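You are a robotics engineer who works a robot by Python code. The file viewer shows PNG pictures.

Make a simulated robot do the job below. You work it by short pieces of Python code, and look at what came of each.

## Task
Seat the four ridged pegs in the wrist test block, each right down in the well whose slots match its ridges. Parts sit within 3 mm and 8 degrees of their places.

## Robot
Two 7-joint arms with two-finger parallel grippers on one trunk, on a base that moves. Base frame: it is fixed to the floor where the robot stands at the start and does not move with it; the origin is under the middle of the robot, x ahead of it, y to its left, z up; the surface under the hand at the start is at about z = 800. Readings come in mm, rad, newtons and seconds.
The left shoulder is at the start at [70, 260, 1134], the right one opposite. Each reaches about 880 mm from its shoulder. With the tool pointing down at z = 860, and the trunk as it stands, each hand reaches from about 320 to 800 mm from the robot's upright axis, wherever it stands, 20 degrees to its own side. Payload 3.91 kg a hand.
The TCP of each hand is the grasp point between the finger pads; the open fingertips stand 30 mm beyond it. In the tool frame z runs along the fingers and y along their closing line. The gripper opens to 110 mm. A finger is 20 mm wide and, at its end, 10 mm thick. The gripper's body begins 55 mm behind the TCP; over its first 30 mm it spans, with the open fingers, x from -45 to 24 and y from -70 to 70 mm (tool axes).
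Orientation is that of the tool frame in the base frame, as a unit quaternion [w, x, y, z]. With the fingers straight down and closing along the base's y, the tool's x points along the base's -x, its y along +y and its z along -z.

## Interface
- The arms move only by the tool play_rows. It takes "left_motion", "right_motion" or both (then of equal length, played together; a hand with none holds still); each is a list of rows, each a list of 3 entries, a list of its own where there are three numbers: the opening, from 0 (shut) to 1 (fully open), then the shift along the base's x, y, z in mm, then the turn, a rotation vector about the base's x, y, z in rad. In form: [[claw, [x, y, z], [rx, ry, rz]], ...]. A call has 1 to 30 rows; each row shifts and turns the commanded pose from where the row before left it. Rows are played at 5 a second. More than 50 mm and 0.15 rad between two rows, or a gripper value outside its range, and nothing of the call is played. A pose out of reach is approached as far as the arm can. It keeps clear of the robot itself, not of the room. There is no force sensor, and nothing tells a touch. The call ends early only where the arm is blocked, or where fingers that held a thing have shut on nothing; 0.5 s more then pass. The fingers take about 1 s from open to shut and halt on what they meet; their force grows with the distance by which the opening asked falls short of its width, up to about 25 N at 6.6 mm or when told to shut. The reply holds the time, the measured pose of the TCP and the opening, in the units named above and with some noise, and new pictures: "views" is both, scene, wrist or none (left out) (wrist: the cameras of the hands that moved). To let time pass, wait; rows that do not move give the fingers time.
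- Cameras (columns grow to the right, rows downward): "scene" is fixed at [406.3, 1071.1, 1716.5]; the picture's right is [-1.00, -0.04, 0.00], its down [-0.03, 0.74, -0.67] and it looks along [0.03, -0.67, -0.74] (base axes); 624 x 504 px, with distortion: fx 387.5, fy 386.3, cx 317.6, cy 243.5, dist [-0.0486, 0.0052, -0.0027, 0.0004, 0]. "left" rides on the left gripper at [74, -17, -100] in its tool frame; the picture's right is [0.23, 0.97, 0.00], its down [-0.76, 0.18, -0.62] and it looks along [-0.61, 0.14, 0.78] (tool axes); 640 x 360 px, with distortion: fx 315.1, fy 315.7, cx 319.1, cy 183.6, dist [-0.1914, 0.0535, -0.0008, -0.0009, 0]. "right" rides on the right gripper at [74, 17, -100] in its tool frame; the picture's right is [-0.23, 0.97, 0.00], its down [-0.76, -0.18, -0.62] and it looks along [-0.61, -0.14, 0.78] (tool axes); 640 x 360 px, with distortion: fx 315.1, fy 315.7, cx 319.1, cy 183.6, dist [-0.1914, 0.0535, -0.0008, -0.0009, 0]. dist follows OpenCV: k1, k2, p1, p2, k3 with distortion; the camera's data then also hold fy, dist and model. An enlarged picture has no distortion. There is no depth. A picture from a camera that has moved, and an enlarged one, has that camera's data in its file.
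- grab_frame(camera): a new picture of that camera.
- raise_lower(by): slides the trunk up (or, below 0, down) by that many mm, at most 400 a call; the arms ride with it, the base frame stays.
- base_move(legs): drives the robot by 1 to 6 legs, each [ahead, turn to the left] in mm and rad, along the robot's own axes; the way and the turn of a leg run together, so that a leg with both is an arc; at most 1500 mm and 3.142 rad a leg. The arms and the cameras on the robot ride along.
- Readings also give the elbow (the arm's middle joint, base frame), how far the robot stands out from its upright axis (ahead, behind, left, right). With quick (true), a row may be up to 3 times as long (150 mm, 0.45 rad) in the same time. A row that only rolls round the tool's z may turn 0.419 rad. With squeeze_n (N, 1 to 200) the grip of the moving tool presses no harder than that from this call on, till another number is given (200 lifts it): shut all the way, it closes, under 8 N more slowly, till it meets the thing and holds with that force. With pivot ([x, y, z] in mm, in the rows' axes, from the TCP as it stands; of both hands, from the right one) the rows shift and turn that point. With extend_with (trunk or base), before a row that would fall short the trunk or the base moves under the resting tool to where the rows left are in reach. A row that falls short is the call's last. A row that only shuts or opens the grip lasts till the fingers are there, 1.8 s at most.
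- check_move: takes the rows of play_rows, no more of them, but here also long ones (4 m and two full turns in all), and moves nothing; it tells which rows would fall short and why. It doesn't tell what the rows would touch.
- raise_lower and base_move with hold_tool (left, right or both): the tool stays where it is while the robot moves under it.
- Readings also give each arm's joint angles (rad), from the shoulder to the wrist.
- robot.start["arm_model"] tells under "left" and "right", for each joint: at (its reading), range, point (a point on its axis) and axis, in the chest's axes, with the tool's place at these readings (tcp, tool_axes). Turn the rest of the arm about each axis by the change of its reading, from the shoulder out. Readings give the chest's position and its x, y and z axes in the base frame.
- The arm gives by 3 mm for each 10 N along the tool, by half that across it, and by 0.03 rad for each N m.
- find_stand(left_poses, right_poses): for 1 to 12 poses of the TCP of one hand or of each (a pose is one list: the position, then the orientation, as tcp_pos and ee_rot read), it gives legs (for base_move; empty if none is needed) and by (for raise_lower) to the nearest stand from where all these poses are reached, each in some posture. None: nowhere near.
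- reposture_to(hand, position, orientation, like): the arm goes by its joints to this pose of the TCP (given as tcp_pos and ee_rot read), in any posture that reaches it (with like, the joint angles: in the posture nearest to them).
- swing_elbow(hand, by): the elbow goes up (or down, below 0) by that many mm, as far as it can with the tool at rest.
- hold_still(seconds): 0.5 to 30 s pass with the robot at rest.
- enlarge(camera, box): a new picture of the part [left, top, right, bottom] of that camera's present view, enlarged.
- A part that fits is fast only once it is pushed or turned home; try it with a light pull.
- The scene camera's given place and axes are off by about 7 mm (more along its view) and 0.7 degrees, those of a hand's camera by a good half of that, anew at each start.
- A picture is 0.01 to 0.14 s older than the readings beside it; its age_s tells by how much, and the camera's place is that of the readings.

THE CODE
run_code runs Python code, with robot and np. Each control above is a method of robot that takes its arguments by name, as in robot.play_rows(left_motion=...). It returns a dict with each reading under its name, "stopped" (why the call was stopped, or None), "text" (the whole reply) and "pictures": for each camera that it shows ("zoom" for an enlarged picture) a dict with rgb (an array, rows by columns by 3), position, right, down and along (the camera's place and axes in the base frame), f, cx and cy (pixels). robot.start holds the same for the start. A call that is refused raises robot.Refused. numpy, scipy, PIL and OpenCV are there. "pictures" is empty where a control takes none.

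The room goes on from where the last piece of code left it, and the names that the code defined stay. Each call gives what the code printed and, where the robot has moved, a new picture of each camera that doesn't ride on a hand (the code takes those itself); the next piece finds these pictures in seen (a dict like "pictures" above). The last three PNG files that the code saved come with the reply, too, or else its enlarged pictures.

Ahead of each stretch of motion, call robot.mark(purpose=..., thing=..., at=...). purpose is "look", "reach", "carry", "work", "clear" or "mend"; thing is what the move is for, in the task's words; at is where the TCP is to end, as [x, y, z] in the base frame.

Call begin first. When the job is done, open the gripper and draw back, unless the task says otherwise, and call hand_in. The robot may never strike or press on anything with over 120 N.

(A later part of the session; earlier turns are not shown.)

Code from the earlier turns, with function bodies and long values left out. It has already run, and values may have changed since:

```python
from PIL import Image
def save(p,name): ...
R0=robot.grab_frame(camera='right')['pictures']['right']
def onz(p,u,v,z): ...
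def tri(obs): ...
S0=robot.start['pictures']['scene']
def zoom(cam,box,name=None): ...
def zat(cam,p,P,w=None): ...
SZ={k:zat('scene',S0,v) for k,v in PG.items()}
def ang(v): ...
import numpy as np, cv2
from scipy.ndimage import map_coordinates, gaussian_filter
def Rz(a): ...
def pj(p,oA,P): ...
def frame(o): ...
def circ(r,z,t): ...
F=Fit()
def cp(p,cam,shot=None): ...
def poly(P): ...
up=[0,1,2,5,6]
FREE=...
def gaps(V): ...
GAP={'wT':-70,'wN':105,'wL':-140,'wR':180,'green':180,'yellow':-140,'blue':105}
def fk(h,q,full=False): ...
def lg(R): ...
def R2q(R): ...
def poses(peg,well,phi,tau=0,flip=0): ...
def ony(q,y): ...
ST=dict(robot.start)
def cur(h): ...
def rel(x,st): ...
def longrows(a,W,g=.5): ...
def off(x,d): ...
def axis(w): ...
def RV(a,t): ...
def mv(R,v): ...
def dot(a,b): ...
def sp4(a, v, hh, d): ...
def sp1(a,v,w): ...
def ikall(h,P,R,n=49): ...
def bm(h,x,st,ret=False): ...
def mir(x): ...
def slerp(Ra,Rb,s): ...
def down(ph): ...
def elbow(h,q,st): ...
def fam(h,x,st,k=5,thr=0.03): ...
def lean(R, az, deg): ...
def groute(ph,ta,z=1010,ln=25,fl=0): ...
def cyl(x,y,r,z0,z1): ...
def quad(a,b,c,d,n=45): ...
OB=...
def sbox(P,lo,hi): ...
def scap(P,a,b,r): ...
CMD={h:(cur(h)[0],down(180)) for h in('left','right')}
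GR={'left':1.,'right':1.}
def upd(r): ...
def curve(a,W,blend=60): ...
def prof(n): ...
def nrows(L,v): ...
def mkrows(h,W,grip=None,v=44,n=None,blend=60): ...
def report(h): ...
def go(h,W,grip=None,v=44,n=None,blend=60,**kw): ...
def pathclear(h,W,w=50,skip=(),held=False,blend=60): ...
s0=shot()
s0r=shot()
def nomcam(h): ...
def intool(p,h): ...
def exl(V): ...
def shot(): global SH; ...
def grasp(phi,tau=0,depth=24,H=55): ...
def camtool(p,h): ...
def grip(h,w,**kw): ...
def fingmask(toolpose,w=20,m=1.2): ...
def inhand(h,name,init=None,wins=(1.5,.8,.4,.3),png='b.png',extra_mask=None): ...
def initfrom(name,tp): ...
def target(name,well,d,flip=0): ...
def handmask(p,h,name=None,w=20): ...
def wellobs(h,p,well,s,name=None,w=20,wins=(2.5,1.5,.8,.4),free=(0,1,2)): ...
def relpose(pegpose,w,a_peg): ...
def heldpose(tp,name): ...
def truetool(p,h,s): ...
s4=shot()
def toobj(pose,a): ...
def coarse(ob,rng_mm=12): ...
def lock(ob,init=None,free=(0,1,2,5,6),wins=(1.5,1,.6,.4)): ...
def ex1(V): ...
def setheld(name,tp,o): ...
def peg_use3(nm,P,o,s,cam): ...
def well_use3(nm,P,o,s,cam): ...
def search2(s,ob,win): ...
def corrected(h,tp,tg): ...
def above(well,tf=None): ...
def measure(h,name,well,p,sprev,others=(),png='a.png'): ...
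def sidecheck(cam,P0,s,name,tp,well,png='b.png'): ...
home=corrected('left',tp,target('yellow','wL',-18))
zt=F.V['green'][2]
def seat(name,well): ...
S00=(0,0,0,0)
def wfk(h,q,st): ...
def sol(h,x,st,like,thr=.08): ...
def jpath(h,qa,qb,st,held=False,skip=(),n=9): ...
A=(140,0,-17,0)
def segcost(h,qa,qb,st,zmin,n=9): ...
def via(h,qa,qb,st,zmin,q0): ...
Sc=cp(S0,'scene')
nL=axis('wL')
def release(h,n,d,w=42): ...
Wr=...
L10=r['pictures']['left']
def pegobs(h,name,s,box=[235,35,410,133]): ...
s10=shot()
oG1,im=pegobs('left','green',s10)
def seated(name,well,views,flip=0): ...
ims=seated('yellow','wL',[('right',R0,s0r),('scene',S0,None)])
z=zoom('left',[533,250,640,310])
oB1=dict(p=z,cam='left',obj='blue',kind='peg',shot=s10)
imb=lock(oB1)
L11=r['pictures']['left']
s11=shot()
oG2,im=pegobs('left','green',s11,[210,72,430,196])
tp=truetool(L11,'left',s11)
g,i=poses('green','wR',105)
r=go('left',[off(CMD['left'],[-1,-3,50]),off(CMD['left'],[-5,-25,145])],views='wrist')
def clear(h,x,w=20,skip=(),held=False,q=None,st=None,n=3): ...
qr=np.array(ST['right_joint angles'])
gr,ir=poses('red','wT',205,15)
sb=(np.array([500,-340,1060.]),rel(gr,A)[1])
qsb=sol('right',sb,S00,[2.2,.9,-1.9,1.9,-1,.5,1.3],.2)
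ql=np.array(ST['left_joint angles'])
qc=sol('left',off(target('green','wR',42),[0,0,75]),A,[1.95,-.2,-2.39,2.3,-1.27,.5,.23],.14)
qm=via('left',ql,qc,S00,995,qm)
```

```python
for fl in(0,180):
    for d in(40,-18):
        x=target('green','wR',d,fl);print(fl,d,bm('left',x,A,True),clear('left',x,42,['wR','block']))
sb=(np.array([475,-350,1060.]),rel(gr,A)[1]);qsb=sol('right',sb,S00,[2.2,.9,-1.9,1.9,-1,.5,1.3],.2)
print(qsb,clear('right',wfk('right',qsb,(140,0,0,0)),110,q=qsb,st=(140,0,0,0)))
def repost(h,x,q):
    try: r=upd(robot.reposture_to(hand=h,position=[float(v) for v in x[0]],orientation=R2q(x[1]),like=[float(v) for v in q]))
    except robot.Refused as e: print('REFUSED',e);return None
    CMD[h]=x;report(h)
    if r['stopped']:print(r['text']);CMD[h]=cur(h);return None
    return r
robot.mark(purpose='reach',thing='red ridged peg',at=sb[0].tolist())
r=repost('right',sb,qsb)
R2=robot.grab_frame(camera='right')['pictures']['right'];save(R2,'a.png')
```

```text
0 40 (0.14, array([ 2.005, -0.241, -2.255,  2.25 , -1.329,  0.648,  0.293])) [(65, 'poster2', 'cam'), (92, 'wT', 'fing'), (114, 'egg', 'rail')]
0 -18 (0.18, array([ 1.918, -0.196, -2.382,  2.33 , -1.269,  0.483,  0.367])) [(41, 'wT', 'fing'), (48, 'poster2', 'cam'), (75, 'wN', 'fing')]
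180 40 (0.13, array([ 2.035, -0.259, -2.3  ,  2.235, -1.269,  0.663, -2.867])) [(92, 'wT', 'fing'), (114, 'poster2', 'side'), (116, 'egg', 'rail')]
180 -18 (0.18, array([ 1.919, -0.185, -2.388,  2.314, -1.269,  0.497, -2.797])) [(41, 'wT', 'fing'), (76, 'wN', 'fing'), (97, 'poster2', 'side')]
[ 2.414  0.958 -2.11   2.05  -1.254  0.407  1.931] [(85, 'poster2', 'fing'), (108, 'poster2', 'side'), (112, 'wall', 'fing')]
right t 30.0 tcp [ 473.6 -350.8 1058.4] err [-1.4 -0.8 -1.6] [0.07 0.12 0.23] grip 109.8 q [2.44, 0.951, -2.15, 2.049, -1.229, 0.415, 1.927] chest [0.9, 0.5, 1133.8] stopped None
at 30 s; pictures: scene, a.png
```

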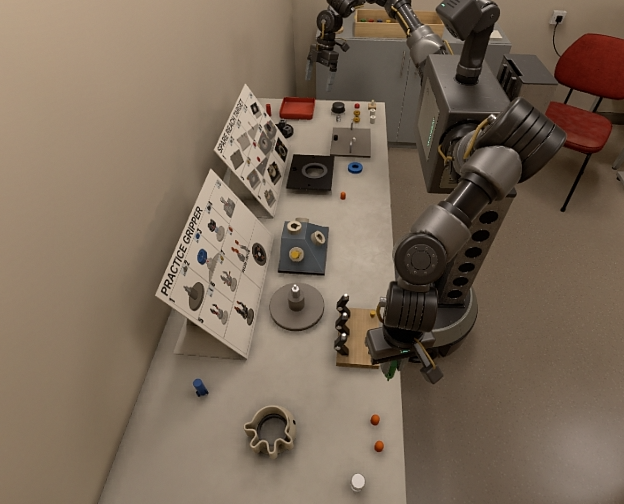

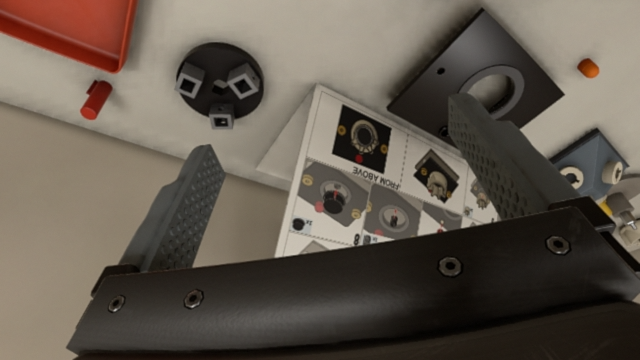

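```python
sR2=shot();F.V[sR2]=F.V[s0r].copy()
z=zoom('right',[43,70,150,130]);oRd=dict(p=z,cam='right',obj='red',kind='peg',shot=sR2);im1=lock(oRd,wins=(2,1.5,1,.5))
z2=zoom('right',[525,150,632,210]);oW=dict(p=z2,cam='right',obj='wR',kind='well',shot=sR2,mask=handmask(z2,'right',None,110));im2=lock(oW,free=(0,1,2))
oRs=dict(p=SZ['red'],cam='scene',obj='red',kind='peg',mask=poly([(280,190),(340,190),(340,290),(324,284),(296,247)]));im3=lock(oRs,np.zeros(3),free=(0,1))
Image.fromarray(np.hstack([im1,im2,im3])).save('a.png');Image.fromarray(np.hstack([z['rgb'][:355],z2['rgb'][:355]]).astype(np.uint8)).save('b.png')
Rc=cp(R2,'right',sR2);print('wall foot',[onz(Rc,*q,zt).round() for q in((1,101),(100,134),(180,160),(280,189))]);print('poster2 corner',onz(Rc,317,84,zt),onz(Rc,256,168,zt),'tray',onz(Rc,118,73,zt+25),onz(Rc,1,32,zt+25))
```

```text
lock red [ 708.3  -521.36  801.15    0.      0.    -38.17 -108.17] [-2.46  4.59 -0.64  0.    0.    2.83  2.83] 157
lock wR [501.04 196.19 854.98  54.13  -3.06 -57.67 122.33] [-3.14  2.06 -2.17  0.    0.    0.    0.  ] 95
lock red [ 711.29 -527.24  801.79    0.      0.    -41.   -111.  ] [ 0.52 -1.3   0.    0.    0.    0.    0.  ] 115
wall foot [array([ 795., -660.,  802.]), array([ 804., -527.,  802.]), array([ 810., -401.,  802.]), array([ 812., -224.,  802.])]
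poster2 corner [ 589.986 -273.709  801.79 ] [ 776.302 -283.201  801.79 ] tray [ 658.682 -498.716  826.79 ] [ 657.617 -616.77   826.79 ]
at 30 s; pictures: a.png, b.png
```

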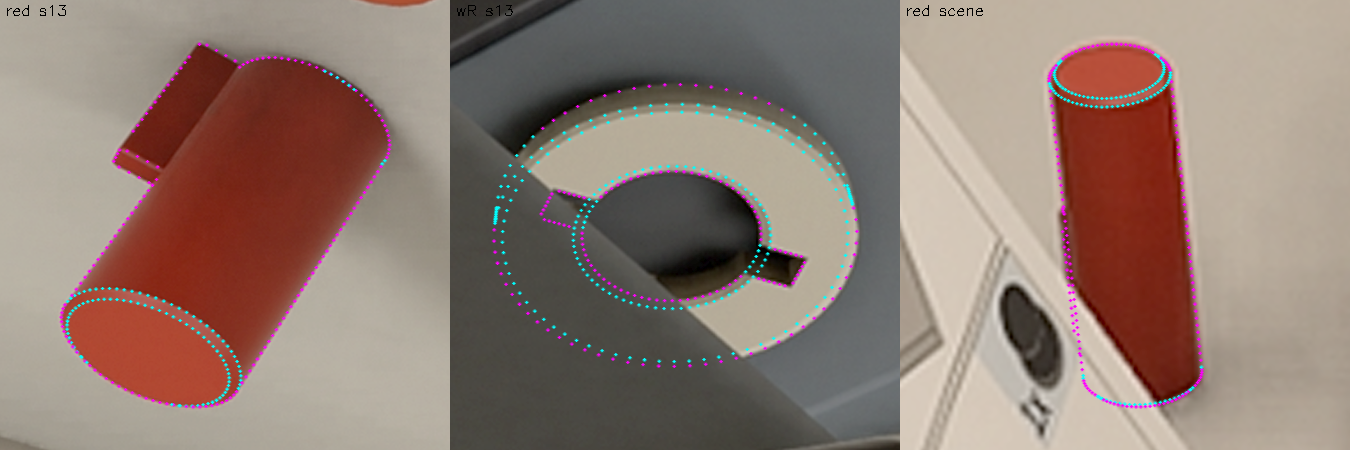

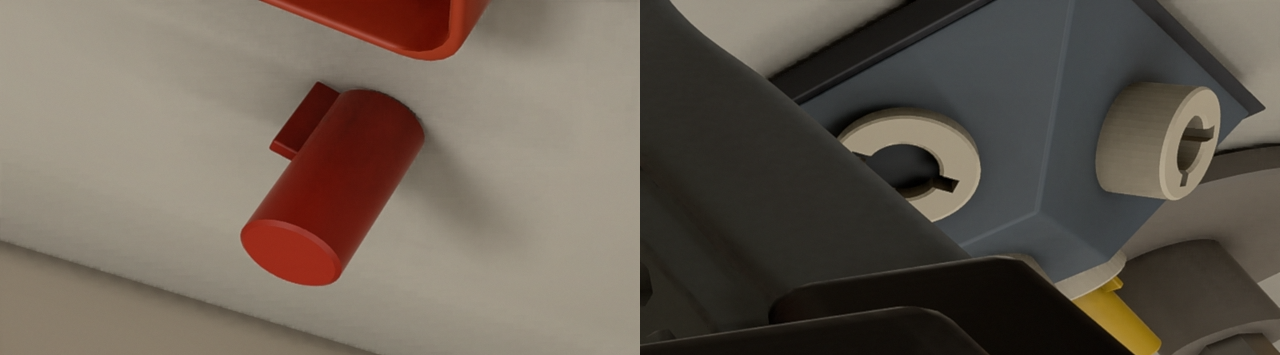

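```python
oW2=dict(p=z2,cam='right',obj='wN',kind='well',shot=sR2);lock(oW2,free=(0,1,2))
F.obs+=[oRd,oRs,oW,oW2];FREE['red']=up
def ex2(V): return np.r_[ex1(V),(V['red'][2]-V['green'][2])/.05]
F.solve(FREE,wins=(-20,-2,.4,.3),extra=ex2,quiet=True)
for k in('left','right','peg','well','red','wR','wN','wT',sR2):print(k,F.V[k].round(2))
OB['wall']=quad([790,-700,800],[862,1000,800],[862,1000,1500],[790,-700,1500],70);OB['red']=cyl(*F.V['red'][:2],10,zt,zt+55)
xm=wfk('left',qm,S00);xc=wfk('left',qc,S00)
robot.mark(purpose='carry',thing='green ridged peg',at=xc[0].tolist())
r=repost('left',xm,qm)
if r:
    ql=np.array(ST['left_joint angles']);print(abs(ql-qm).max())
    if abs(ql-qm).max()<.15: r=repost('left',xc,qc)
```

```text
lock wN [441.06 274.92 857.99  -1.96 -44.87  17.67 122.68] [-3.46  0.95 -2.    0.    0.    0.    0.  ] 80
left [-2.11 -1.61 13.73  0.17 -0.24  0.18]
right [-4.22  0.53  1.77 -0.06  0.05  0.24]
peg [ 9.91  0.97 54.89  1.81 14.83 25.64  0.09]
well [20.99  1.04 10.36  1.04  2.46 15.65 18.02]
red [ 709.35 -522.9   801.96    0.      0.    -38.36 -108.36]
wR [503.61 194.86 857.08  54.19  -3.06 -57.83 122.16]
wN [444.04 274.62 859.83  -1.9  -44.89  17.65 122.65]
wT [521.46 264.32 894.89  -0.01   0.   182.65 112.64]
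s13 [-1.2   0.82  0.36 -0.02  0.09 -0.05]
left t 34.1 tcp [ 253.   443.5 1018.9] err [ 0.74 -0.61 -0.32] [0.18 0.11 0.09] grip 18.7 q [1.707, 1.977, -1.211, 2.363, -1.314, 0.757, 0.452] chest [0.2, -1.0, 1134.6] stopped None
0.015523552043108069
left t 38.7 tcp [310.8 210.4 991.7] err [ 0.4  -0.91 -0.32] [-0.11 -0.05  0.2 ] grip 18.7 q [2.285, -0.229, -2.211, 2.311, -1.239, 0.817, 0.201] chest [0.1, -1.5, 1134.7] stopped None
at 39 s; pictures: scene
```

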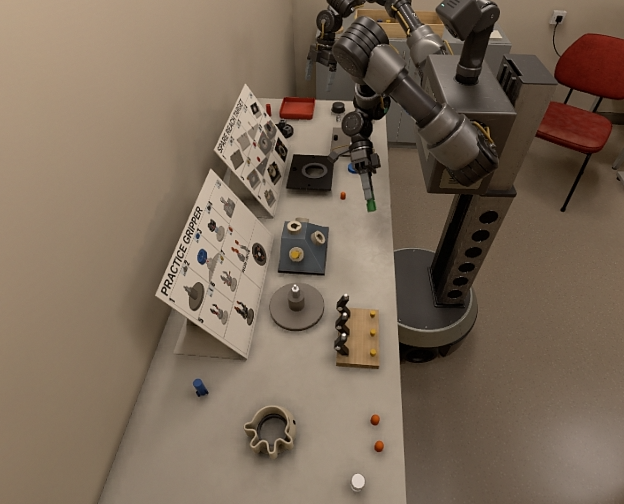

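```python
for st in (A,(150,0,-17,0),(130,0,-17,0),(140,0,-14,0),(140,0,-20,0),(140,10,-17,0),(140,-15,-17,0)):
    W=[rel(x,st) for x in(off(target('green','wR',45),[0,0,20]),target('green','wR',30),target('green','wR',-25),target('green','wR',40))]
    Wr_=[rel(x,st) for x in(off(gr,[-25,-5,100]),gr)]
    print(st,robot.check_move(left_motion=longrows(CMD['left'],W))['text'][:150],'|',robot.check_move(right_motion=longrows(CMD['right'],Wr_))['text'][:150],bm('left',poses('blue','wN',200,10)[0],st))
ql=np.array(ST['left_joint angles']);qr=np.array(ST['right_joint angles'])
for st in [(70,0,0,0),(140,0,0,0),(140,0,-6,0),(140,0,-12,0),A]:
    print(st,clear('left',wfk('left',ql,st),20,(),True,ql,st,2),clear('right',wfk('right',qr,st),110,(),False,qr,st,1))
print(ST['stands out'],ST['robot x, y, heading'])
save(robot.grab_frame(camera='left')['pictures']['left'],'a.png')
Lc10=cp(L10,'left',s10);print('table edge',[onz(Lc10,*q,zt).round() for q in((260,1),(205,125),(163,235))])
print('column foot front-left',tri([(Lc10,104,188),(Sc,436,304)]))
```

```text
(140, 0, -17, 0) every row is in reach | every row is in reach 0.47
(150, 0, -17, 0) every row is in reach | every row is in reach 0.57
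(130, 0, -17, 0) every row is in reach | every row is in reach 0.38
(140, 0, -14, 0) every row is in reach | every row is in reach 0.32
(140, 0, -20, 0) every row is in reach | every row is in reach 0.69
(140, 10, -17, 0) every row is in reach | every row is in reach 0.53
(140, -15, -17, 0) every row is in reach | every row is in reach 0.38
(70, 0, 0, 0) [(108, 'wN', 'peg'), (120, 'wN', 'fing')] [(128, 'poster2', 'fing')]
(140, 0, 0, 0) [(74, 'block', 'peg'), (74, 'wN', 'peg')] [(85, 'poster2', 'fing')]
(140, 0, -6, 0) [(65, 'block', 'peg'), (67, 'wT', 'peg')] [(142, 'poster2', 'fing')]
(140, 0, -12, 0) [(73, 'block', 'peg'), (75, 'wR', 'peg')] [(188, 'poster2', 'fing')]
(140, 0, -17, 0) [(85, 'wR', 'peg'), (91, 'block', 'peg')] [(195, 'tray', 'fing')]
[531.0, 284.0, 328.0, 632.0] [0.3, -1.4, 0.001]
table edge [array([238., 779., 802.]), array([234., 685., 802.]), array([228., 545., 802.])]
column foot front-left (array([ 52.705, 308.475, 576.289]), [10.0, 10.0])
at 39 s; pictures: scene, a.png
```

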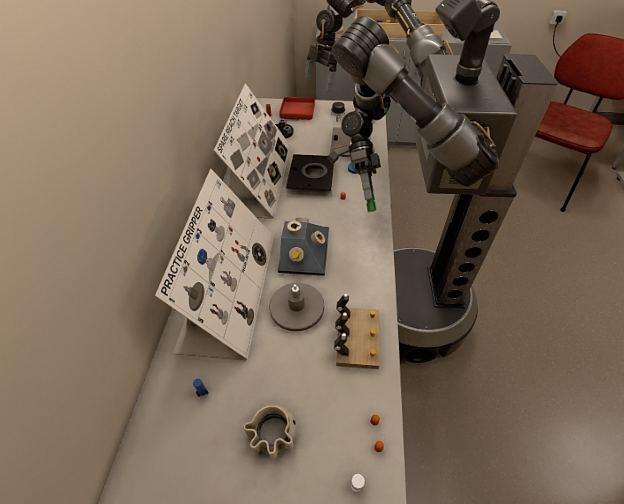

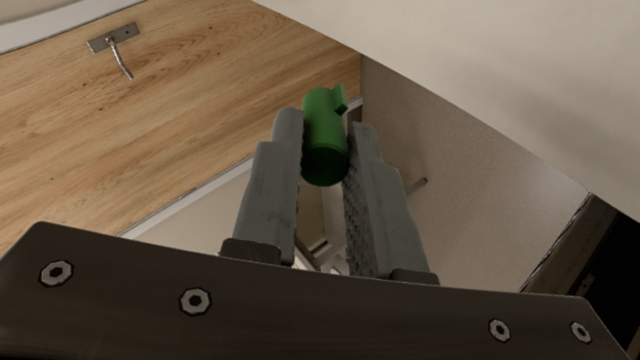

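```python
print('column foot',onz(Lc10,117,150,250),onz(Lc10,104,195,250))
def stand():
    x,y,a=ST['robot x, y, heading'];return (x,y,np.degrees(a),ST['chest position'][2]-1135)
def ride(st0,st1):
    for h in CMD:
        P,R=rel(CMD[h],st0);B=Rz(np.radians(st1[2]));CMD[h]=(B@P+[st1[0],st1[1],st1[3]],B@R);report(h)
robot.mark(purpose='carry',thing='green ridged peg',at=target('green','wR',-18)[0].tolist())
st0=stand();r=upd(robot.base_move(legs=[[95,0],[48,-0.305]]));print(r['text']);A=stand();ride(st0,A)
L12=robot.grab_frame(camera='left')['pictures']['left'];save(L12,'a.png');R3=robot.grab_frame(camera='right')['pictures']['right'];save(R3,'b.png')
```

```text
column foot [-55.499 103.42  250.   ] [ -83.731 -120.132  250.   ]
t: 41.0
left_tcp_pos: [501.9, 102.4, 992.5]
left_ee_rot: [-0.445, 0.858, -0.241, -0.086]
left_grip_width: 18.7
left_joint angles: [2.285, -0.229, -2.208, 2.313, -1.243, 0.815, 0.195]
left_elbow: [525.0, 31.4, 1354.9]
right_tcp_pos: [490.4, -482.0, 1060.1]
right_ee_rot: [0.127, -0.21, 0.969, 0.028]
right_grip_width: 109.8
right_joint angles: [2.452, 0.942, -2.169, 2.047, -1.215, 0.419, 1.936]
right_elbow: [205.3, -601.0, 1310.6]
trunk travel left (down, up): [-644.0, 296.0]
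robot x, y, heading: [146.8, -6.7, -0.308]
stands out: [531.0, 284.0, 329.0, 630.0]
chest position: [142.3, -5.3, 1133.5]
chest axes: [[0.9539, -0.3001, 0.0007], [0.3001, 0.9539, -0.0009], [-0.0004, 0.0011, 1.0]]
left t 41.0 tcp [501.9 102.4 992.5] err [-5.    0.76  1.68] [-0.23 -0.03 -0.08] grip 18.7 q [2.285, -0.229, -2.208, 2.313, -1.243, 0.815, 0.195] chest [142.3, -5.3, 1133.5] stopped None
right t 41.0 tcp [ 490.4 -482.  1060.1] err [-2.61  1.15  1.3 ] [0.03 0.07 0.17] grip 109.8 q [2.452, 0.942, -2.169, 2.047, -1.215, 0.419, 1.936] chest [142.3, -5.3, 1133.5] stopped None
at 41 s; pictures: scene, a.png, b.png
```

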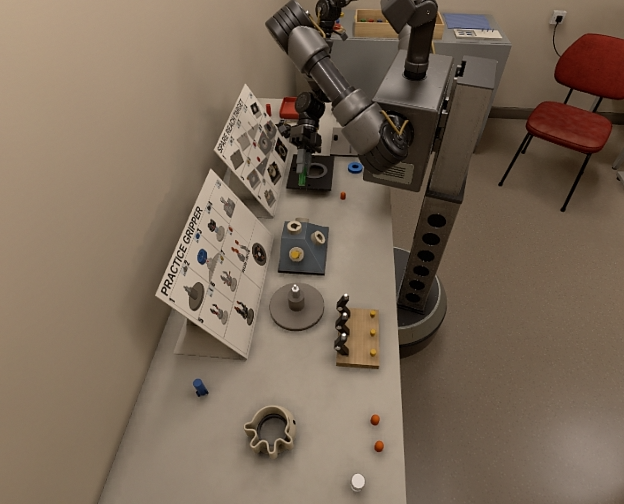

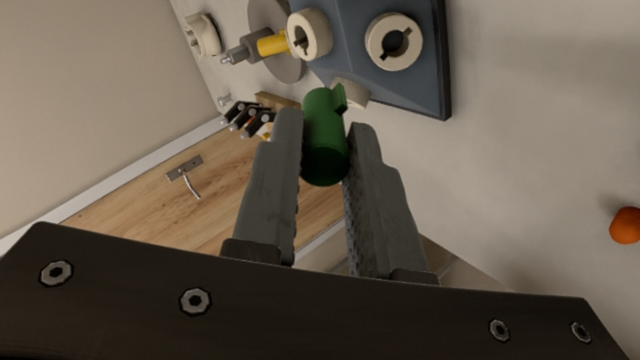

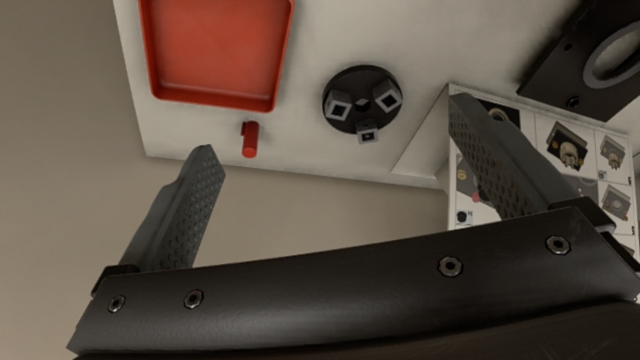

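```python
def stand():
    c=ST['chest position'];return (c[0],c[1],ang(ST['chest axes'][0]),c[2]-1135)
A=stand();print(A)
for h in CMD: CMD[h]=cur(h)
s12=shot();F.prior[s12]=(np.zeros(6),np.array([6,6,6,.6,.6,.6]))
O=[wellobs('left',L12,w,s12,'green',wins=(1.5,1,.6,.4),free=range(7)) for w in('wR','wT')]
F.obs+=[o for o,_ in O];F.solve(FREE,wins=(-30,-3,.4,.3),extra=ex2,quiet=True)
for k in('left','peg','well','wR','wT',s12):print(k,F.V[k].round(2))
oh=inhand('left','green',wins=(.6,.4,.3),png=None)
tp=truetool(L12,'left',s12);print('true-cmd',tp[0]-CMD['left'][0],np.degrees(lg(tp[1]@CMD['left'][1].T)));print(relpose(heldpose(tp,'green'),F.V['wR'],F.V['h_green'][5]))
F.show([o for o,_ in O]+[oh],'a.png');sidecheck('scene',S0,None,'green',tp,'wR')
```

```text
(142.3, -5.3, -17.46374266084309, -1.5)
lock wR [505.58 192.04 856.6   54.85  -2.33 -57.41 122.6 ] [ 1.97 -2.83 -0.49  0.66  0.73  0.42  0.43] 295
lock wT [523.44 262.16 894.09  -0.09  -0.01 182.71 112.71] [ 1.98 -2.16 -0.8  -0.08 -0.01  0.07  0.06] 290
left [-2.1  -1.66 13.89  0.18 -0.24  0.18]
peg [ 9.91  0.97 54.88  1.8  14.83 25.63  0.09]
well [20.98  1.03 10.37  1.03  2.48 15.66 18.02]
wR [503.73 194.79 856.93  54.35  -2.56 -57.32 122.7 ]
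wT [521.51 264.39 894.86  -0.04  -0.01 182.74 112.74]
s14 [-1.04  0.59  2.53  0.08  0.01  0.12]
h_green [   0.1     0.33  -60.63   -0.02    0.49  -27.34 -207.34] sd [0.08 0.05 0.17 0.07 0.07 0.3  0.32]
[('h_green', 155, 0.04)]
true-cmd [-1.393  2.345  0.303] [-0.003  0.005  0.15 ]
(array([ 5.59, 57.55, 91.74]), array([-1.08,  0.35]), np.float64(-0.47))
side view REL [ 6.14 57.85 92.47] [-1.08  0.35] -1.51 148
at 41 s; pictures: a.png, b.png
```

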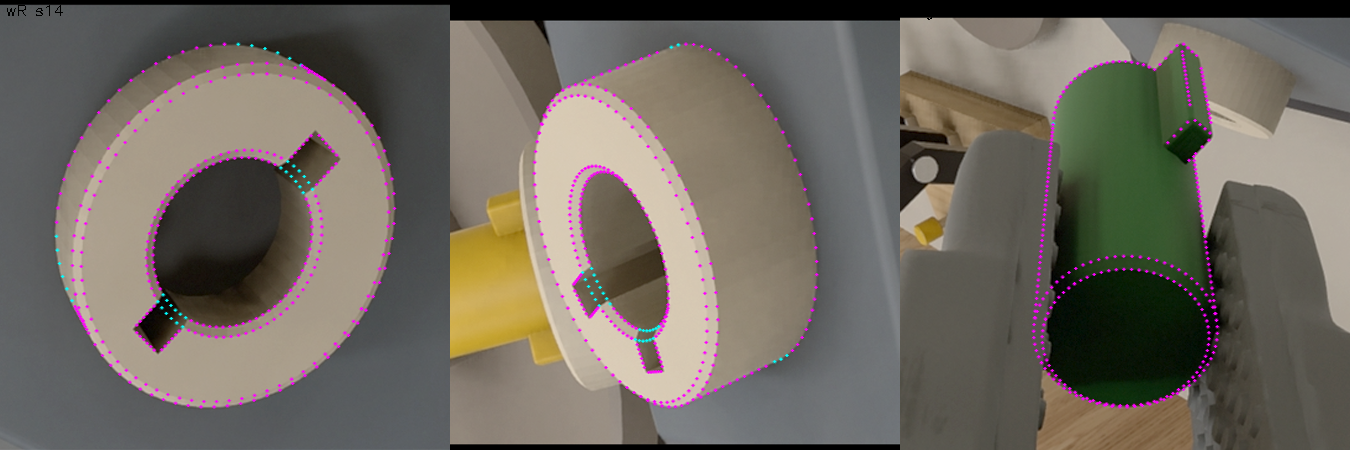

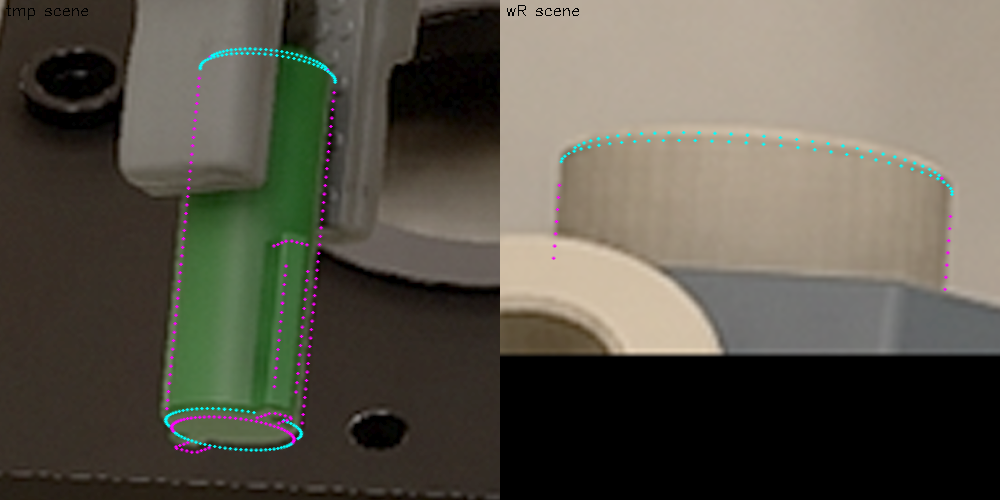

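```python
C=lambda h,n,w,d,fl=0:corrected(h,tp,target(n,w,d,fl))
r=go('left',[C('left','green','wR',36),C('left','green','wR',4)],v=20,blend=18,views='wrist');L13=r['pictures']['left']
tp,s13=measure('left','green','wR',L13,s12,('wT',))
sidecheck('scene',S0,None,'green',tp,'wR')
```

```text
left t 43.0 tcp [502.7 138.8 893.9] err [ 0.76 -1.17 -0.33] [-0.02 -0.12  0.22] grip 18.7 q [1.96, -0.199, -2.342, 2.321, -1.271, 0.548, 0.356] chest [142.7, -7.3, 1134.2] stopped None
lock wR [502.9  194.43 856.08  54.35  -2.56 -57.32 122.7 ] [-0.82 -0.36 -0.86  0.    0.    0.    0.  ] 49
lock wT [520.81 264.51 893.7   -0.04  -0.01 182.74 112.74] [-0.7   0.12 -1.16  0.    0.    0.    0.  ] 77
h_green [   0.26    0.42  -60.45    0.04    0.44  -27.25 -207.25] sd [0.08 0.05 0.16 0.07 0.07 0.24 0.25]
[('h_green', 146, 0.06)]
in-hand change [ 0.16  0.09  0.18  0.05 -0.05  0.09  0.09] npts [140, 146]
REL foot [ 1.22 -0.06  6.24] [-0.06 -0.08] 0.25  true-cmd [-0.43  0.58  1.43]
side view REL [ 0.88 -0.08  6.37] [-0.06 -0.08] -0.58 124
at 43 s; pictures: scene, a.png, b.png
```

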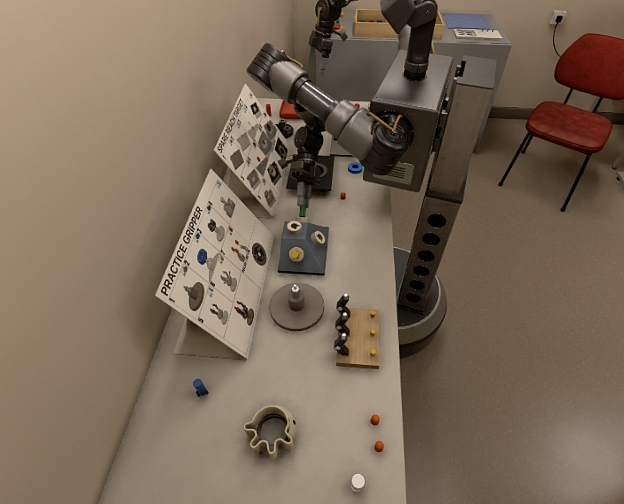

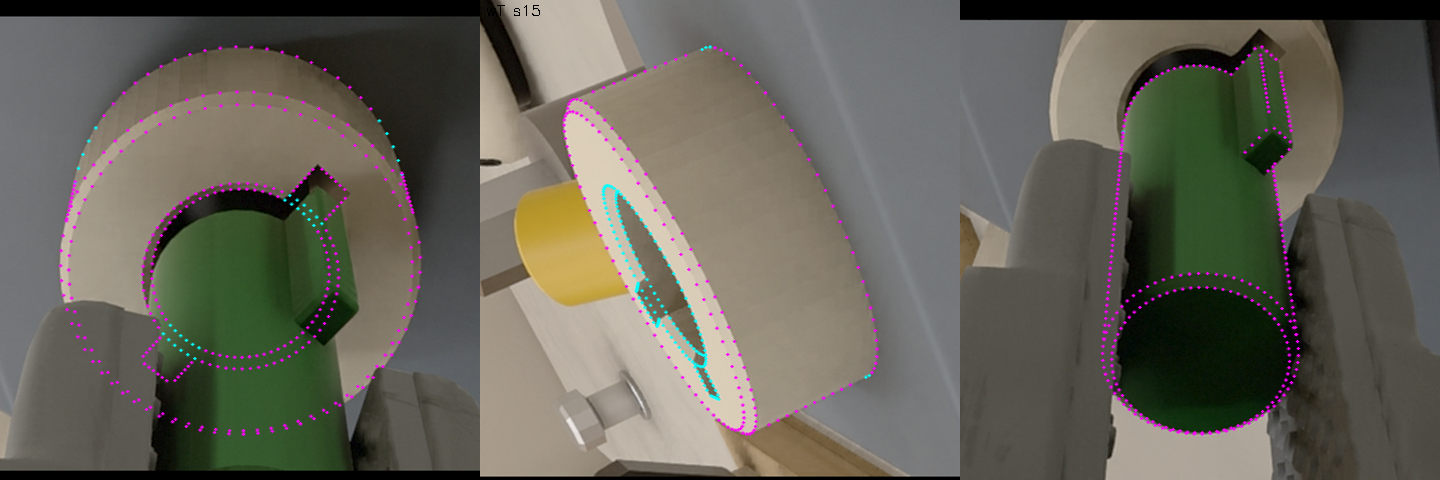

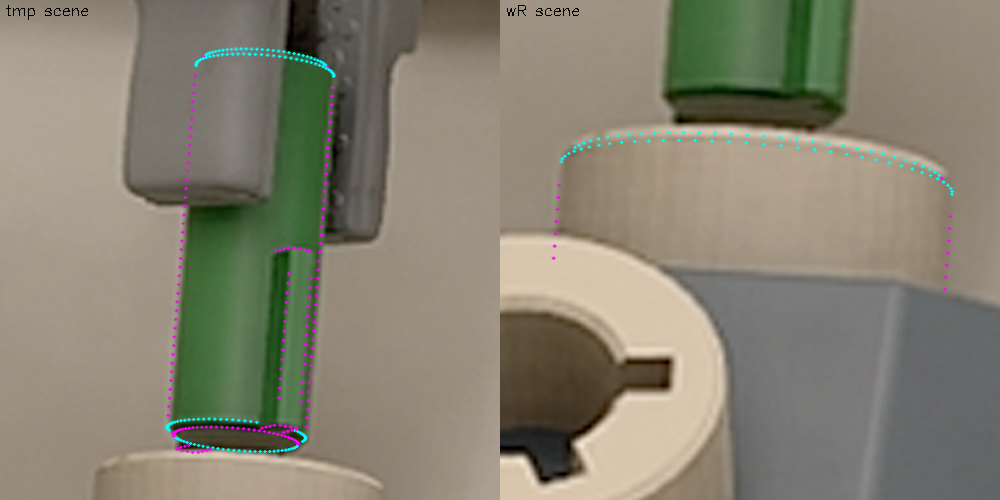

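```python
robot.mark(purpose='work',thing='green ridged peg',at=C('left','green','wR',-18)[0].tolist())
r=go('left',[C('left','green','wR',3.5),C('left','green','wR',-4)],v=2.5,blend=.5,views='wrist');L14=r['pictures']['left']
tp,s14=measure('left','green','wR',L14,s13,('wT',))
sidecheck('scene',S0,None,'green',tp,'wR')
```

```text
left t 44.4 tcp [501.1 147.4 888.9] err [-0.07 -1.    0.55] [-0.01  0.25  0.23] grip 18.7 q [1.939, -0.185, -2.358, 2.335, -1.267, 0.52, 0.363] chest [143.0, -7.1, 1134.2] stopped None
lock wR [505.41 195.15 858.39  54.35  -2.56 -57.32 122.7 ] [1.69 0.36 1.46 0.   0.   0.   0.  ] 57
lock wT [523.14 265.54 895.81  -0.04  -0.01 182.74 112.74] [1.63 1.15 0.96 0.   0.   0.   0.  ] 77
h_green [   0.31    0.47  -60.41    0.09    0.41  -27.17 -207.17] sd [0.17 0.1  0.19 0.11 0.13 0.29 0.29]
[('h_green', 119, 0.08)]
in-hand change [ 0.05  0.05  0.04  0.05 -0.03  0.08  0.08] npts [89, 141]
REL foot [-0.22  0.1  -3.86] [ 0.24 -0.04] -0.08  true-cmd [-0.4   0.53  1.55]
side view REL [-0.5   0.17 -3.39] [ 0.24 -0.04] -0.91 75
at 44 s; pictures: scene, a.png, b.png
```

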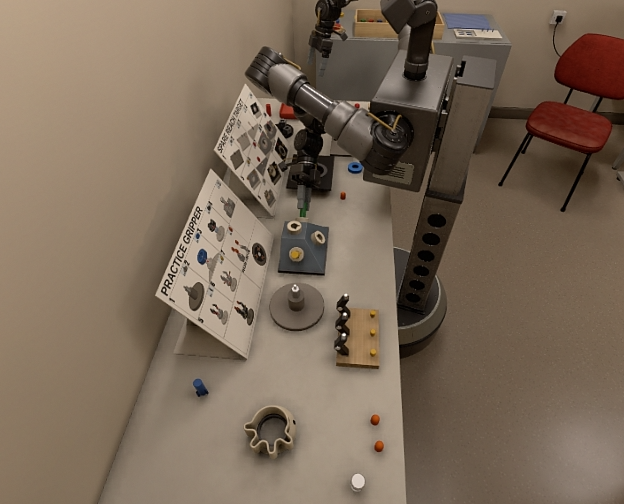

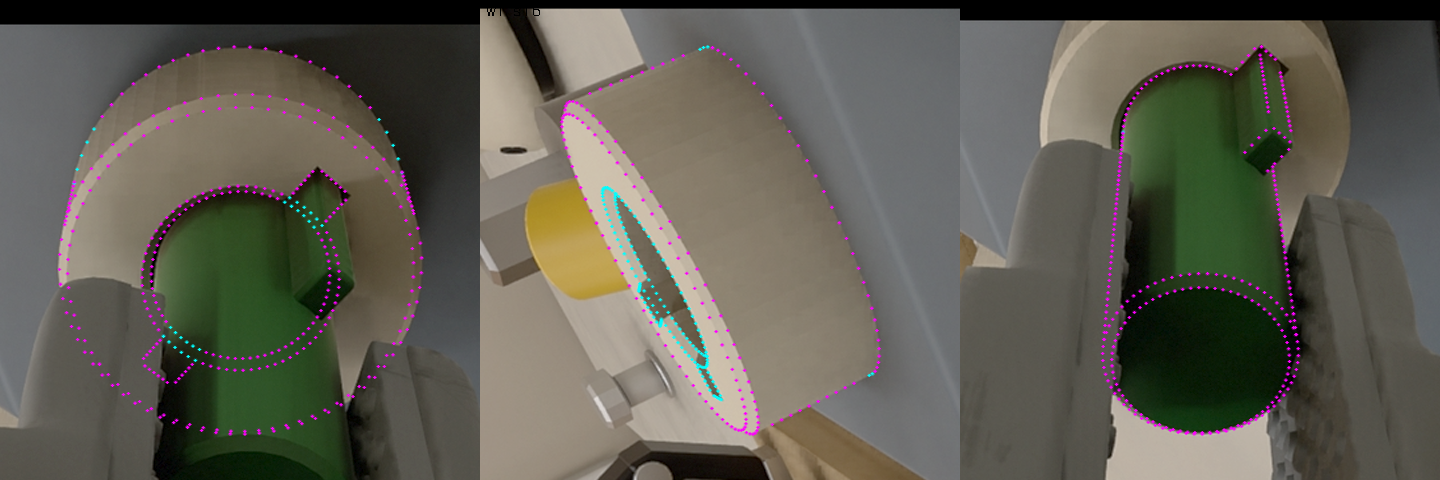

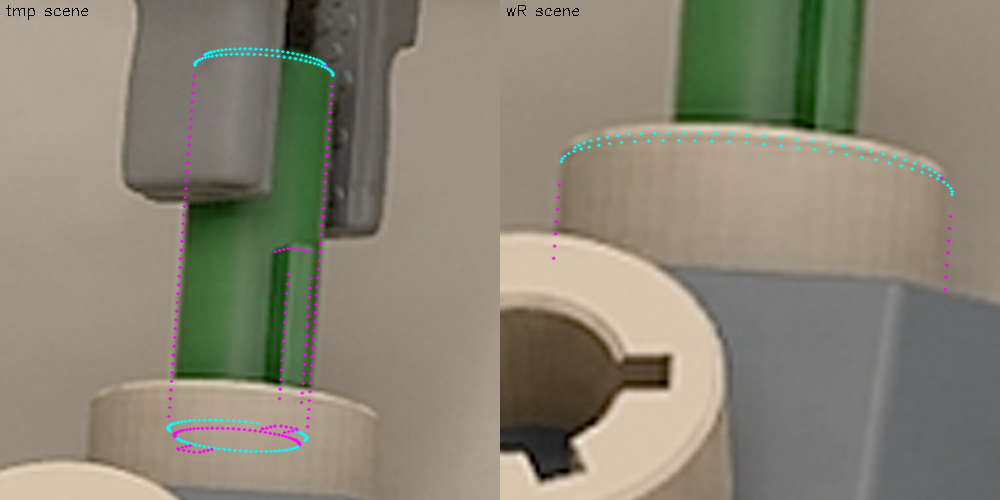

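```python
home=C('left','green','wR',-18);nR=axis('wR')
r=go('left',[off(home,-nR*3)],v=4.5,views='wrist');L15=r['pictures']['left']
tp,s15=measure('left','green','wR',L15,s14,('wT',))
sidecheck('scene',S0,None,'green',tp,'wR')
```

```text
left t 46.1 tcp [502.  158.2 880.7] err [ 0.21 -4.09  2.38] [ 0.36 -0.03  0.1 ] grip 18.7 q [1.908, -0.175, -2.384, 2.353, -1.272, 0.478, 0.384] chest [142.9, -8.4, 1133.0] stopped None
lock wR [502.6  193.86 856.66  54.35  -2.56 -57.32 122.7 ] [-1.13 -0.94 -0.28  0.    0.    0.    0.  ] 33
lock wT [520.1  264.5  893.84  -0.04  -0.01 182.74 112.74] [-1.41  0.11 -1.02  0.    0.    0.    0.  ] 69
h_green [   0.44    0.33  -60.42   -0.09    0.28  -27.31 -207.3 ] sd [0.16 0.1  0.18 0.12 0.13 0.28 0.29]
[('h_green', 101, 0.07)]
in-hand change [ 0.13 -0.14 -0.01 -0.18 -0.13 -0.14 -0.13] npts [73, 137]
REL foot [ -0.12  -0.11 -17.03] [-0.15 -0.12] -0.06  true-cmd [-0.84 -2.85  3.62]
side view REL [ -0.52  -0.12 -16.99] [-0.15 -0.12] -0.39 43
at 46 s; pictures: scene, a.png, b.png
```

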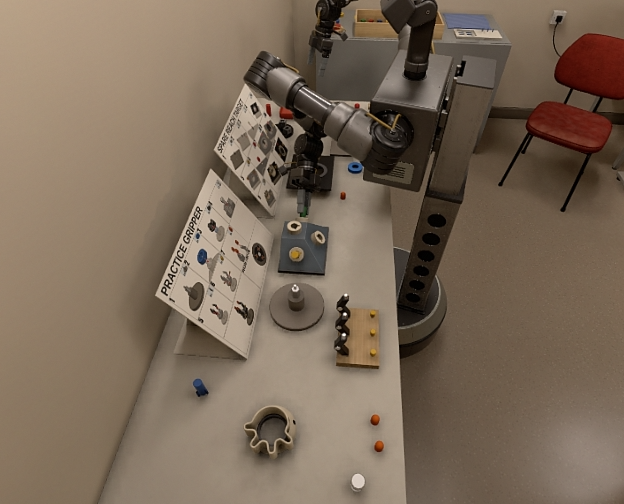

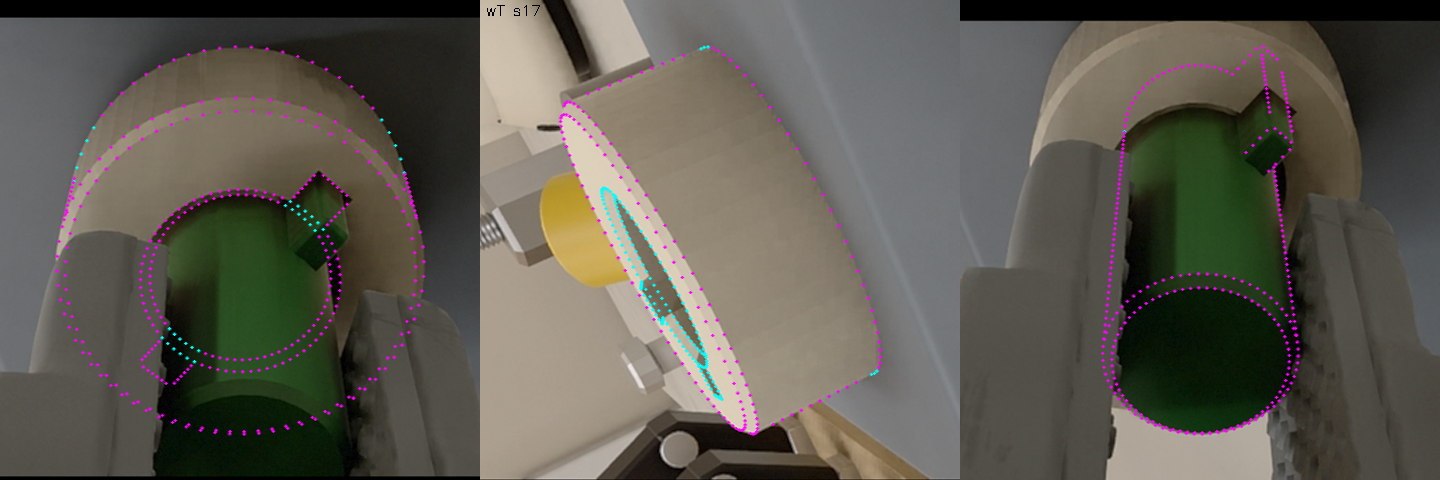

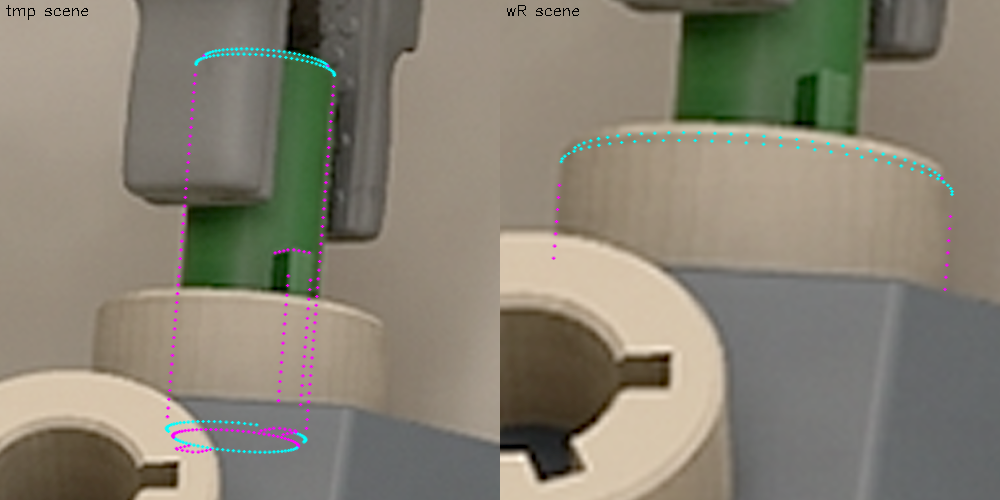

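```python
def floordepth(ob):
    p=ob['p'];oA=F.cam(ob,F.V);c,R=frame(F.V[ob['obj']]);cl=R.T@(oA[0]-c);a=np.arctan2(-cl[1],-cl[0])+np.linspace(-.9,.9,40);ds=np.arange(12,23,.1)
    I=[map_coordinates(p['rgb'][...,0].astype(float),pj(p,oA,circ(F.V['well'][2],-d,a)@R.T+c).T[::-1],order=1).mean() for d in ds]
    return round(float(ds[np.argmin(gaussian_filter(np.gradient(I),2))]),1)
print([(o['obj'],o.get('shot'),floordepth(o)) for o in F.obs if (o['obj'],o.get('shot')) in(('wR',s12),('wL',s4),('wN',s0),('wN',s0r))])
seat('green','wR');A=stand();print(A)
for ph,ta in((190,10),(215,10),(215,20),(150,10),(115,0)):
    gb,ib=poses('blue','wN',ph,ta);print('blue',ph,ta,clear('left',gb,45,['blue']),clear('left',ib,42,['wN','block']));fam('left',gb,A)
    for B in((50,0,38,80),(20,0,38,60)):
        print('  wN at',B);fam('left',ib,B)
```

```text
[('wN', 's1', 18.0), ('wN', 's2', 18.0), ('wL', 's5', 17.9), ('wR', 's14', 17.9)]
(142.9, -8.4, -17.46374266084309, -2.0)
blue 190 10 [(21, 'poster1', 'rail'), (45, 'poster1', 'fing'), (46, 'poster1', 'wrist')] [(55, 'wT', 'fing'), (56, 'wL', 'fing'), (65, 'wR', 'fing')]
     [-0.68  1.9  -0.42  0.91 -0.42  0.77  2.03] 0.47 [ 484.  536. 1201.]
     [ 0.62  1.12  1.13  0.52 -1.15 -1.66  0.23] 0.32 [ 482.  527. 1027.]
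     [ 0.89  1.01  0.63  0.52  1.15 -1.66 -1.79] 0.32 [ 539.  486. 1035.]
     [-0.85  2.01 -0.77  0.93  0.3   0.78  2.6 ] 0.3 [ 508.  518. 1210.]
     [ 1.79  1.32 -2.29  0.42 -1.21  0.55  1.27] 0.26 [ 507.  528. 1138.]
     [2.22 1.12 2.31 0.89 0.48 0.76 2.74] 0.25 [ 515.  515. 1203.]
     [ 1.71  1.21  2.18  0.35  1.24  0.55 -2.78] 0.23 [ 504.  530. 1131.]
     [-0.93  1.8   0.23  0.69 -0.97  0.64  1.55] 0.22 [ 486.  541. 1164.]
  wN at (50, 0, 38, 80)
     [ 0.35  0.21 -0.59  2.13 -1.06 -1.06  0.66] 0.38 [ 28. 390. 873.]
     [ 0.79  0.48 -1.29  2.15 -0.54 -0.99  0.9 ] 0.36 [ 55. 522. 976.]
     [ 1.32  0.42 -2.03  2.15 -0.06 -0.97  1.14] 0.36 [ 135.  561. 1115.]
  wN at (20, 0, 38, 60)
     [ 0.55  0.25 -0.77  2.08 -1.03 -1.03  0.85] 0.44 [ 40. 437. 890.]
     [ 1.05  0.43 -1.5   2.09 -0.54 -0.95  1.14] 0.42 [  79.  543. 1021.]
     [ 1.57  0.27 -2.22  2.1  -0.06 -0.91  1.43] 0.35 [ 159.  538. 1175.]
blue 215 10 [(13, 'poster1', 'rail'), (33, 'poster1', 'wrist'), (34, 'poster1', 'cam')] [(57, 'wL', 'fing'), (59, 'wR', 'fing'), (62, 'wT', 'fing')]
     [-0.68  1.91 -0.37  0.94 -0.54  0.67  2.41] 0.47 [ 487.  533. 1206.]
     [ 1.86  1.04  2.03  0.72  1.06  0.47 -2.57] 0.41 [ 547.  494. 1168.]
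     [ 0.8   0.98  0.58  0.62  1.18 -1.7  -1.33] 0.29 [ 536.  481. 1015.]
     [ 0.6   1.07  1.12  0.62 -1.18 -1.7   0.71] 0.29 [ 486.  519. 1012.]
     [ 1.87  1.37 -2.23  0.56 -1.24  0.32  1.73] 0.23 [ 492.  538. 1144.]
     [-0.93  1.78  0.34  0.72 -1.06  0.47  1.95] 0.22 [ 484.  542. 1164.]
     [ 0.54  0.92  0.81  0.94  0.54 -1.82 -0.73] 0.18 [503. 480. 962.]
     [ 0.55  0.9   1.13  0.96 -0.48 -1.83  0.06] 0.18 [498. 482. 959.]
  wN at (50, 0, 38, 80)
     [ 0.14 -0.   -0.37  2.15 -0.97 -1.18  0.66] 0.36 [ 16. 287. 844.]
     [ 0.52  0.39 -1.    2.16 -0.54 -1.12  1.02] 0.35 [ 24. 460. 911.]
     [ 1.05  0.47 -1.71  2.16 -0.15 -1.09  1.34] 0.35 [  94.  548. 1037.]
     [ 1.54  0.22 -2.4   2.16  0.27 -1.09  1.67] 0.16 [ 199.  528. 1181.]
  wN at (20, 0, 38, 60)
     [ 0.3   0.03 -0.47  2.09 -1.03 -1.19  0.87] 0.42 [ 26. 331. 842.]
     [ 0.75  0.37 -1.15  2.1  -0.66 -1.1   1.33] 0.41 [ 50. 494. 939.]
     [ 1.28  0.38 -1.85  2.11 -0.3  -1.05  1.69] 0.4 [ 119.  548. 1084.]
     [ 1.75  0.05 -2.51  2.11  0.12 -1.04  2.08] 0.06 [ 213.  480. 1236.]
blue 215 20 [(3, 'poster1', 'rail'), (29, 'poster1', 'wrist'), (33, 'poster1', 'cam')] [(59, 'wL', 'fing'), (61, 'wR', 'fing'), (63, 'wT', 'fing')]
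     [-0.11  1.81 -0.59  1.14 -0.69  0.29  2.26] 0.74 [ 431.  563. 1201.]
     [ 0.8   1.63 -1.01  1.01 -1.09  0.03  1.92] 0.38 [ 414.  576. 1143.]
     [ 1.77  0.89  1.84  1.01  1.09  0.03 -2.63] 0.37 [ 583.  454. 1168.]
     [ 1.87  1.62 -1.92  0.97 -1.18 -0.07  1.83] 0.29 [ 413.  577. 1126.]
     [ 0.52  0.9   1.33  0.97 -1.18 -1.73  0.6 ] 0.28 [489. 487. 955.]
     [ 0.57  0.89  0.77  0.97  1.18 -1.73 -1.31] 0.28 [513. 469. 958.]
     [ 0.46  0.78  1.12  1.21  0.   -1.76 -0.35] 0.25 [490. 455. 915.]
     [-0.57  2.03 -0.79  1.21 -0.03  0.41  2.76] 0.24 [ 486.  522. 1246.]
  wN at (50, 0, 38, 80)
     [ 1.15  0.41 -2.18  2.13  0.79 -0.95  0.82] 0.38 [ 118.  544. 1053.]
     [-0.02 -0.01 -0.36  2.14 -0.6  -0.94  0.24] 0.37 [-30. 251. 836.]
     [ 0.66  0.51 -1.48  2.14  0.3  -0.91  0.62] 0.37 [ 17. 504. 944.]
  wN at (20, 0, 38, 60)
     [ 1.25  0.37 -2.15  2.1   0.57 -0.99  1.06] 0.42 [ 112.  546. 1066.]
     [ 0.11  0.03 -0.46  2.1  -0.54 -0.98  0.32] 0.41 [-28. 288. 822.]
     [ 0.75  0.46 -1.45  2.1   0.15 -0.95  0.78] 0.41 [ 19. 509. 940.]
blue 150 10 [(30, 'poster1', 'rail'), (48, 'poster1', 'fing'), (52, 'poster1', 'side')] [(44, 'wT', 'fing'), (59, 'wL', 'fing'), (71, 'wR', 'fing')]
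     [ 0.97  1.07  0.64  0.37  0.88 -1.67 -2.27] 0.33 [ 534.  499. 1061.]
     [ 0.71  1.17  1.07  0.36 -0.88 -1.66 -0.72] 0.33 [ 482.  534. 1050.]
     [-0.88  1.9  -0.44  0.75 -0.09  1.02  1.57] 0.27 [ 493.  534. 1180.]
     [ 0.67  0.99  0.93  0.73  0.27 -1.84 -1.72] 0.17 [511. 494. 998.]
     [-1.12  1.89 -0.59  0.58  0.66  1.02  2.21] 0.03 [ 495.  536. 1154.]
     [2.11 1.24 2.54 0.66 0.51 1.01 2.07] 0.03 [ 496.  534. 1166.]
  wN at (50, 0, 38, 80)
     [ 0.7   0.38 -0.97  2.11 -1.06 -0.89  0.41] 0.41 [ 66. 491. 950.]
     [ 1.17  0.48 -1.66  2.12 -0.54 -0.83  0.58] 0.39 [ 108.  561. 1076.]
     [ 1.63  0.27 -2.35  2.13  0.   -0.8   0.78] 0.22 [ 190.  538. 1215.]
     [ 0.16 -0.32 -0.52  2.09  1.36 -1.71 -2.82] 0.09 [ 93. 196. 869.]
  wN at (20, 0, 38, 60)
     [ 0.89  0.37 -1.13  2.04 -1.   -0.84  0.52] 0.47 [ 75. 514. 976.]
     [ 1.38  0.39 -1.83  2.06 -0.48 -0.75  0.74] 0.45 [ 121.  557. 1118.]
     [ 1.79  0.11 -2.48  2.07  0.06 -0.73  0.97] 0.08 [ 195.  497. 1254.]
     [ 0.27 -0.32 -0.57  2.02  1.39 -1.72 -2.76] 0.08 [ 91. 216. 860.]
blue 115 0 [(36, 'poster1', 'side'), (38, 'poster1', 'wrist'), (42, 'poster1', 'rail')] [(44, 'wT', 'fing'), (60, 'wR', 'fing'), (69, 'wL', 'fing')]
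     [ 0.78  1.15  0.83  0.38 -0.79 -1.7  -1.34] 0.31 [ 498.  524. 1054.]
     [ 0.95  1.05  0.46  0.38  0.79 -1.7  -2.72] 0.29 [ 541.  490. 1053.]
     [ 0.67  1.    0.77  0.7   0.15 -1.84 -2.15] 0.17 [ 513.  494. 1002.]
     [-1.07  1.99 -0.44  0.7  -0.06  1.06  1.06] 0.08 [ 524.  512. 1177.]
  wN at (50, 0, 38, 80)
     [ 1.15  0.33 -1.53  2.13 -1.06 -1.03  0.38] 0.38 [ 153.  528. 1065.]
     [ 1.64  0.15 -2.21  2.15 -0.51 -0.96  0.61] 0.35 [ 224.  505. 1222.]
     [ 0.18 -0.11 -0.77  2.13  0.94 -1.55 -2.71] 0.29 [ 53. 251. 851.]
     [-0.   -0.3  -0.41  2.15  0.09 -1.53 -2.34] 0.1 [ 44. 168. 857.]
  wN at (20, 0, 38, 60)
     [ 1.3   0.27 -1.63  2.06 -1.   -0.93  0.46] 0.45 [ 154.  526. 1095.]
     [ 0.31 -0.12 -0.84  2.06  1.06 -1.59 -2.71] 0.28 [ 63. 277. 847.]
     [ 1.77  0.05 -2.29  2.08 -0.45 -0.85  0.72] 0.28 [ 214.  475. 1252.]
     [ 0.13 -0.27 -0.5   2.09  0.21 -1.56 -2.3 ] 0.13 [ 43. 203. 840.]
at 46 s; pictures: none, as the robot has not moved
```

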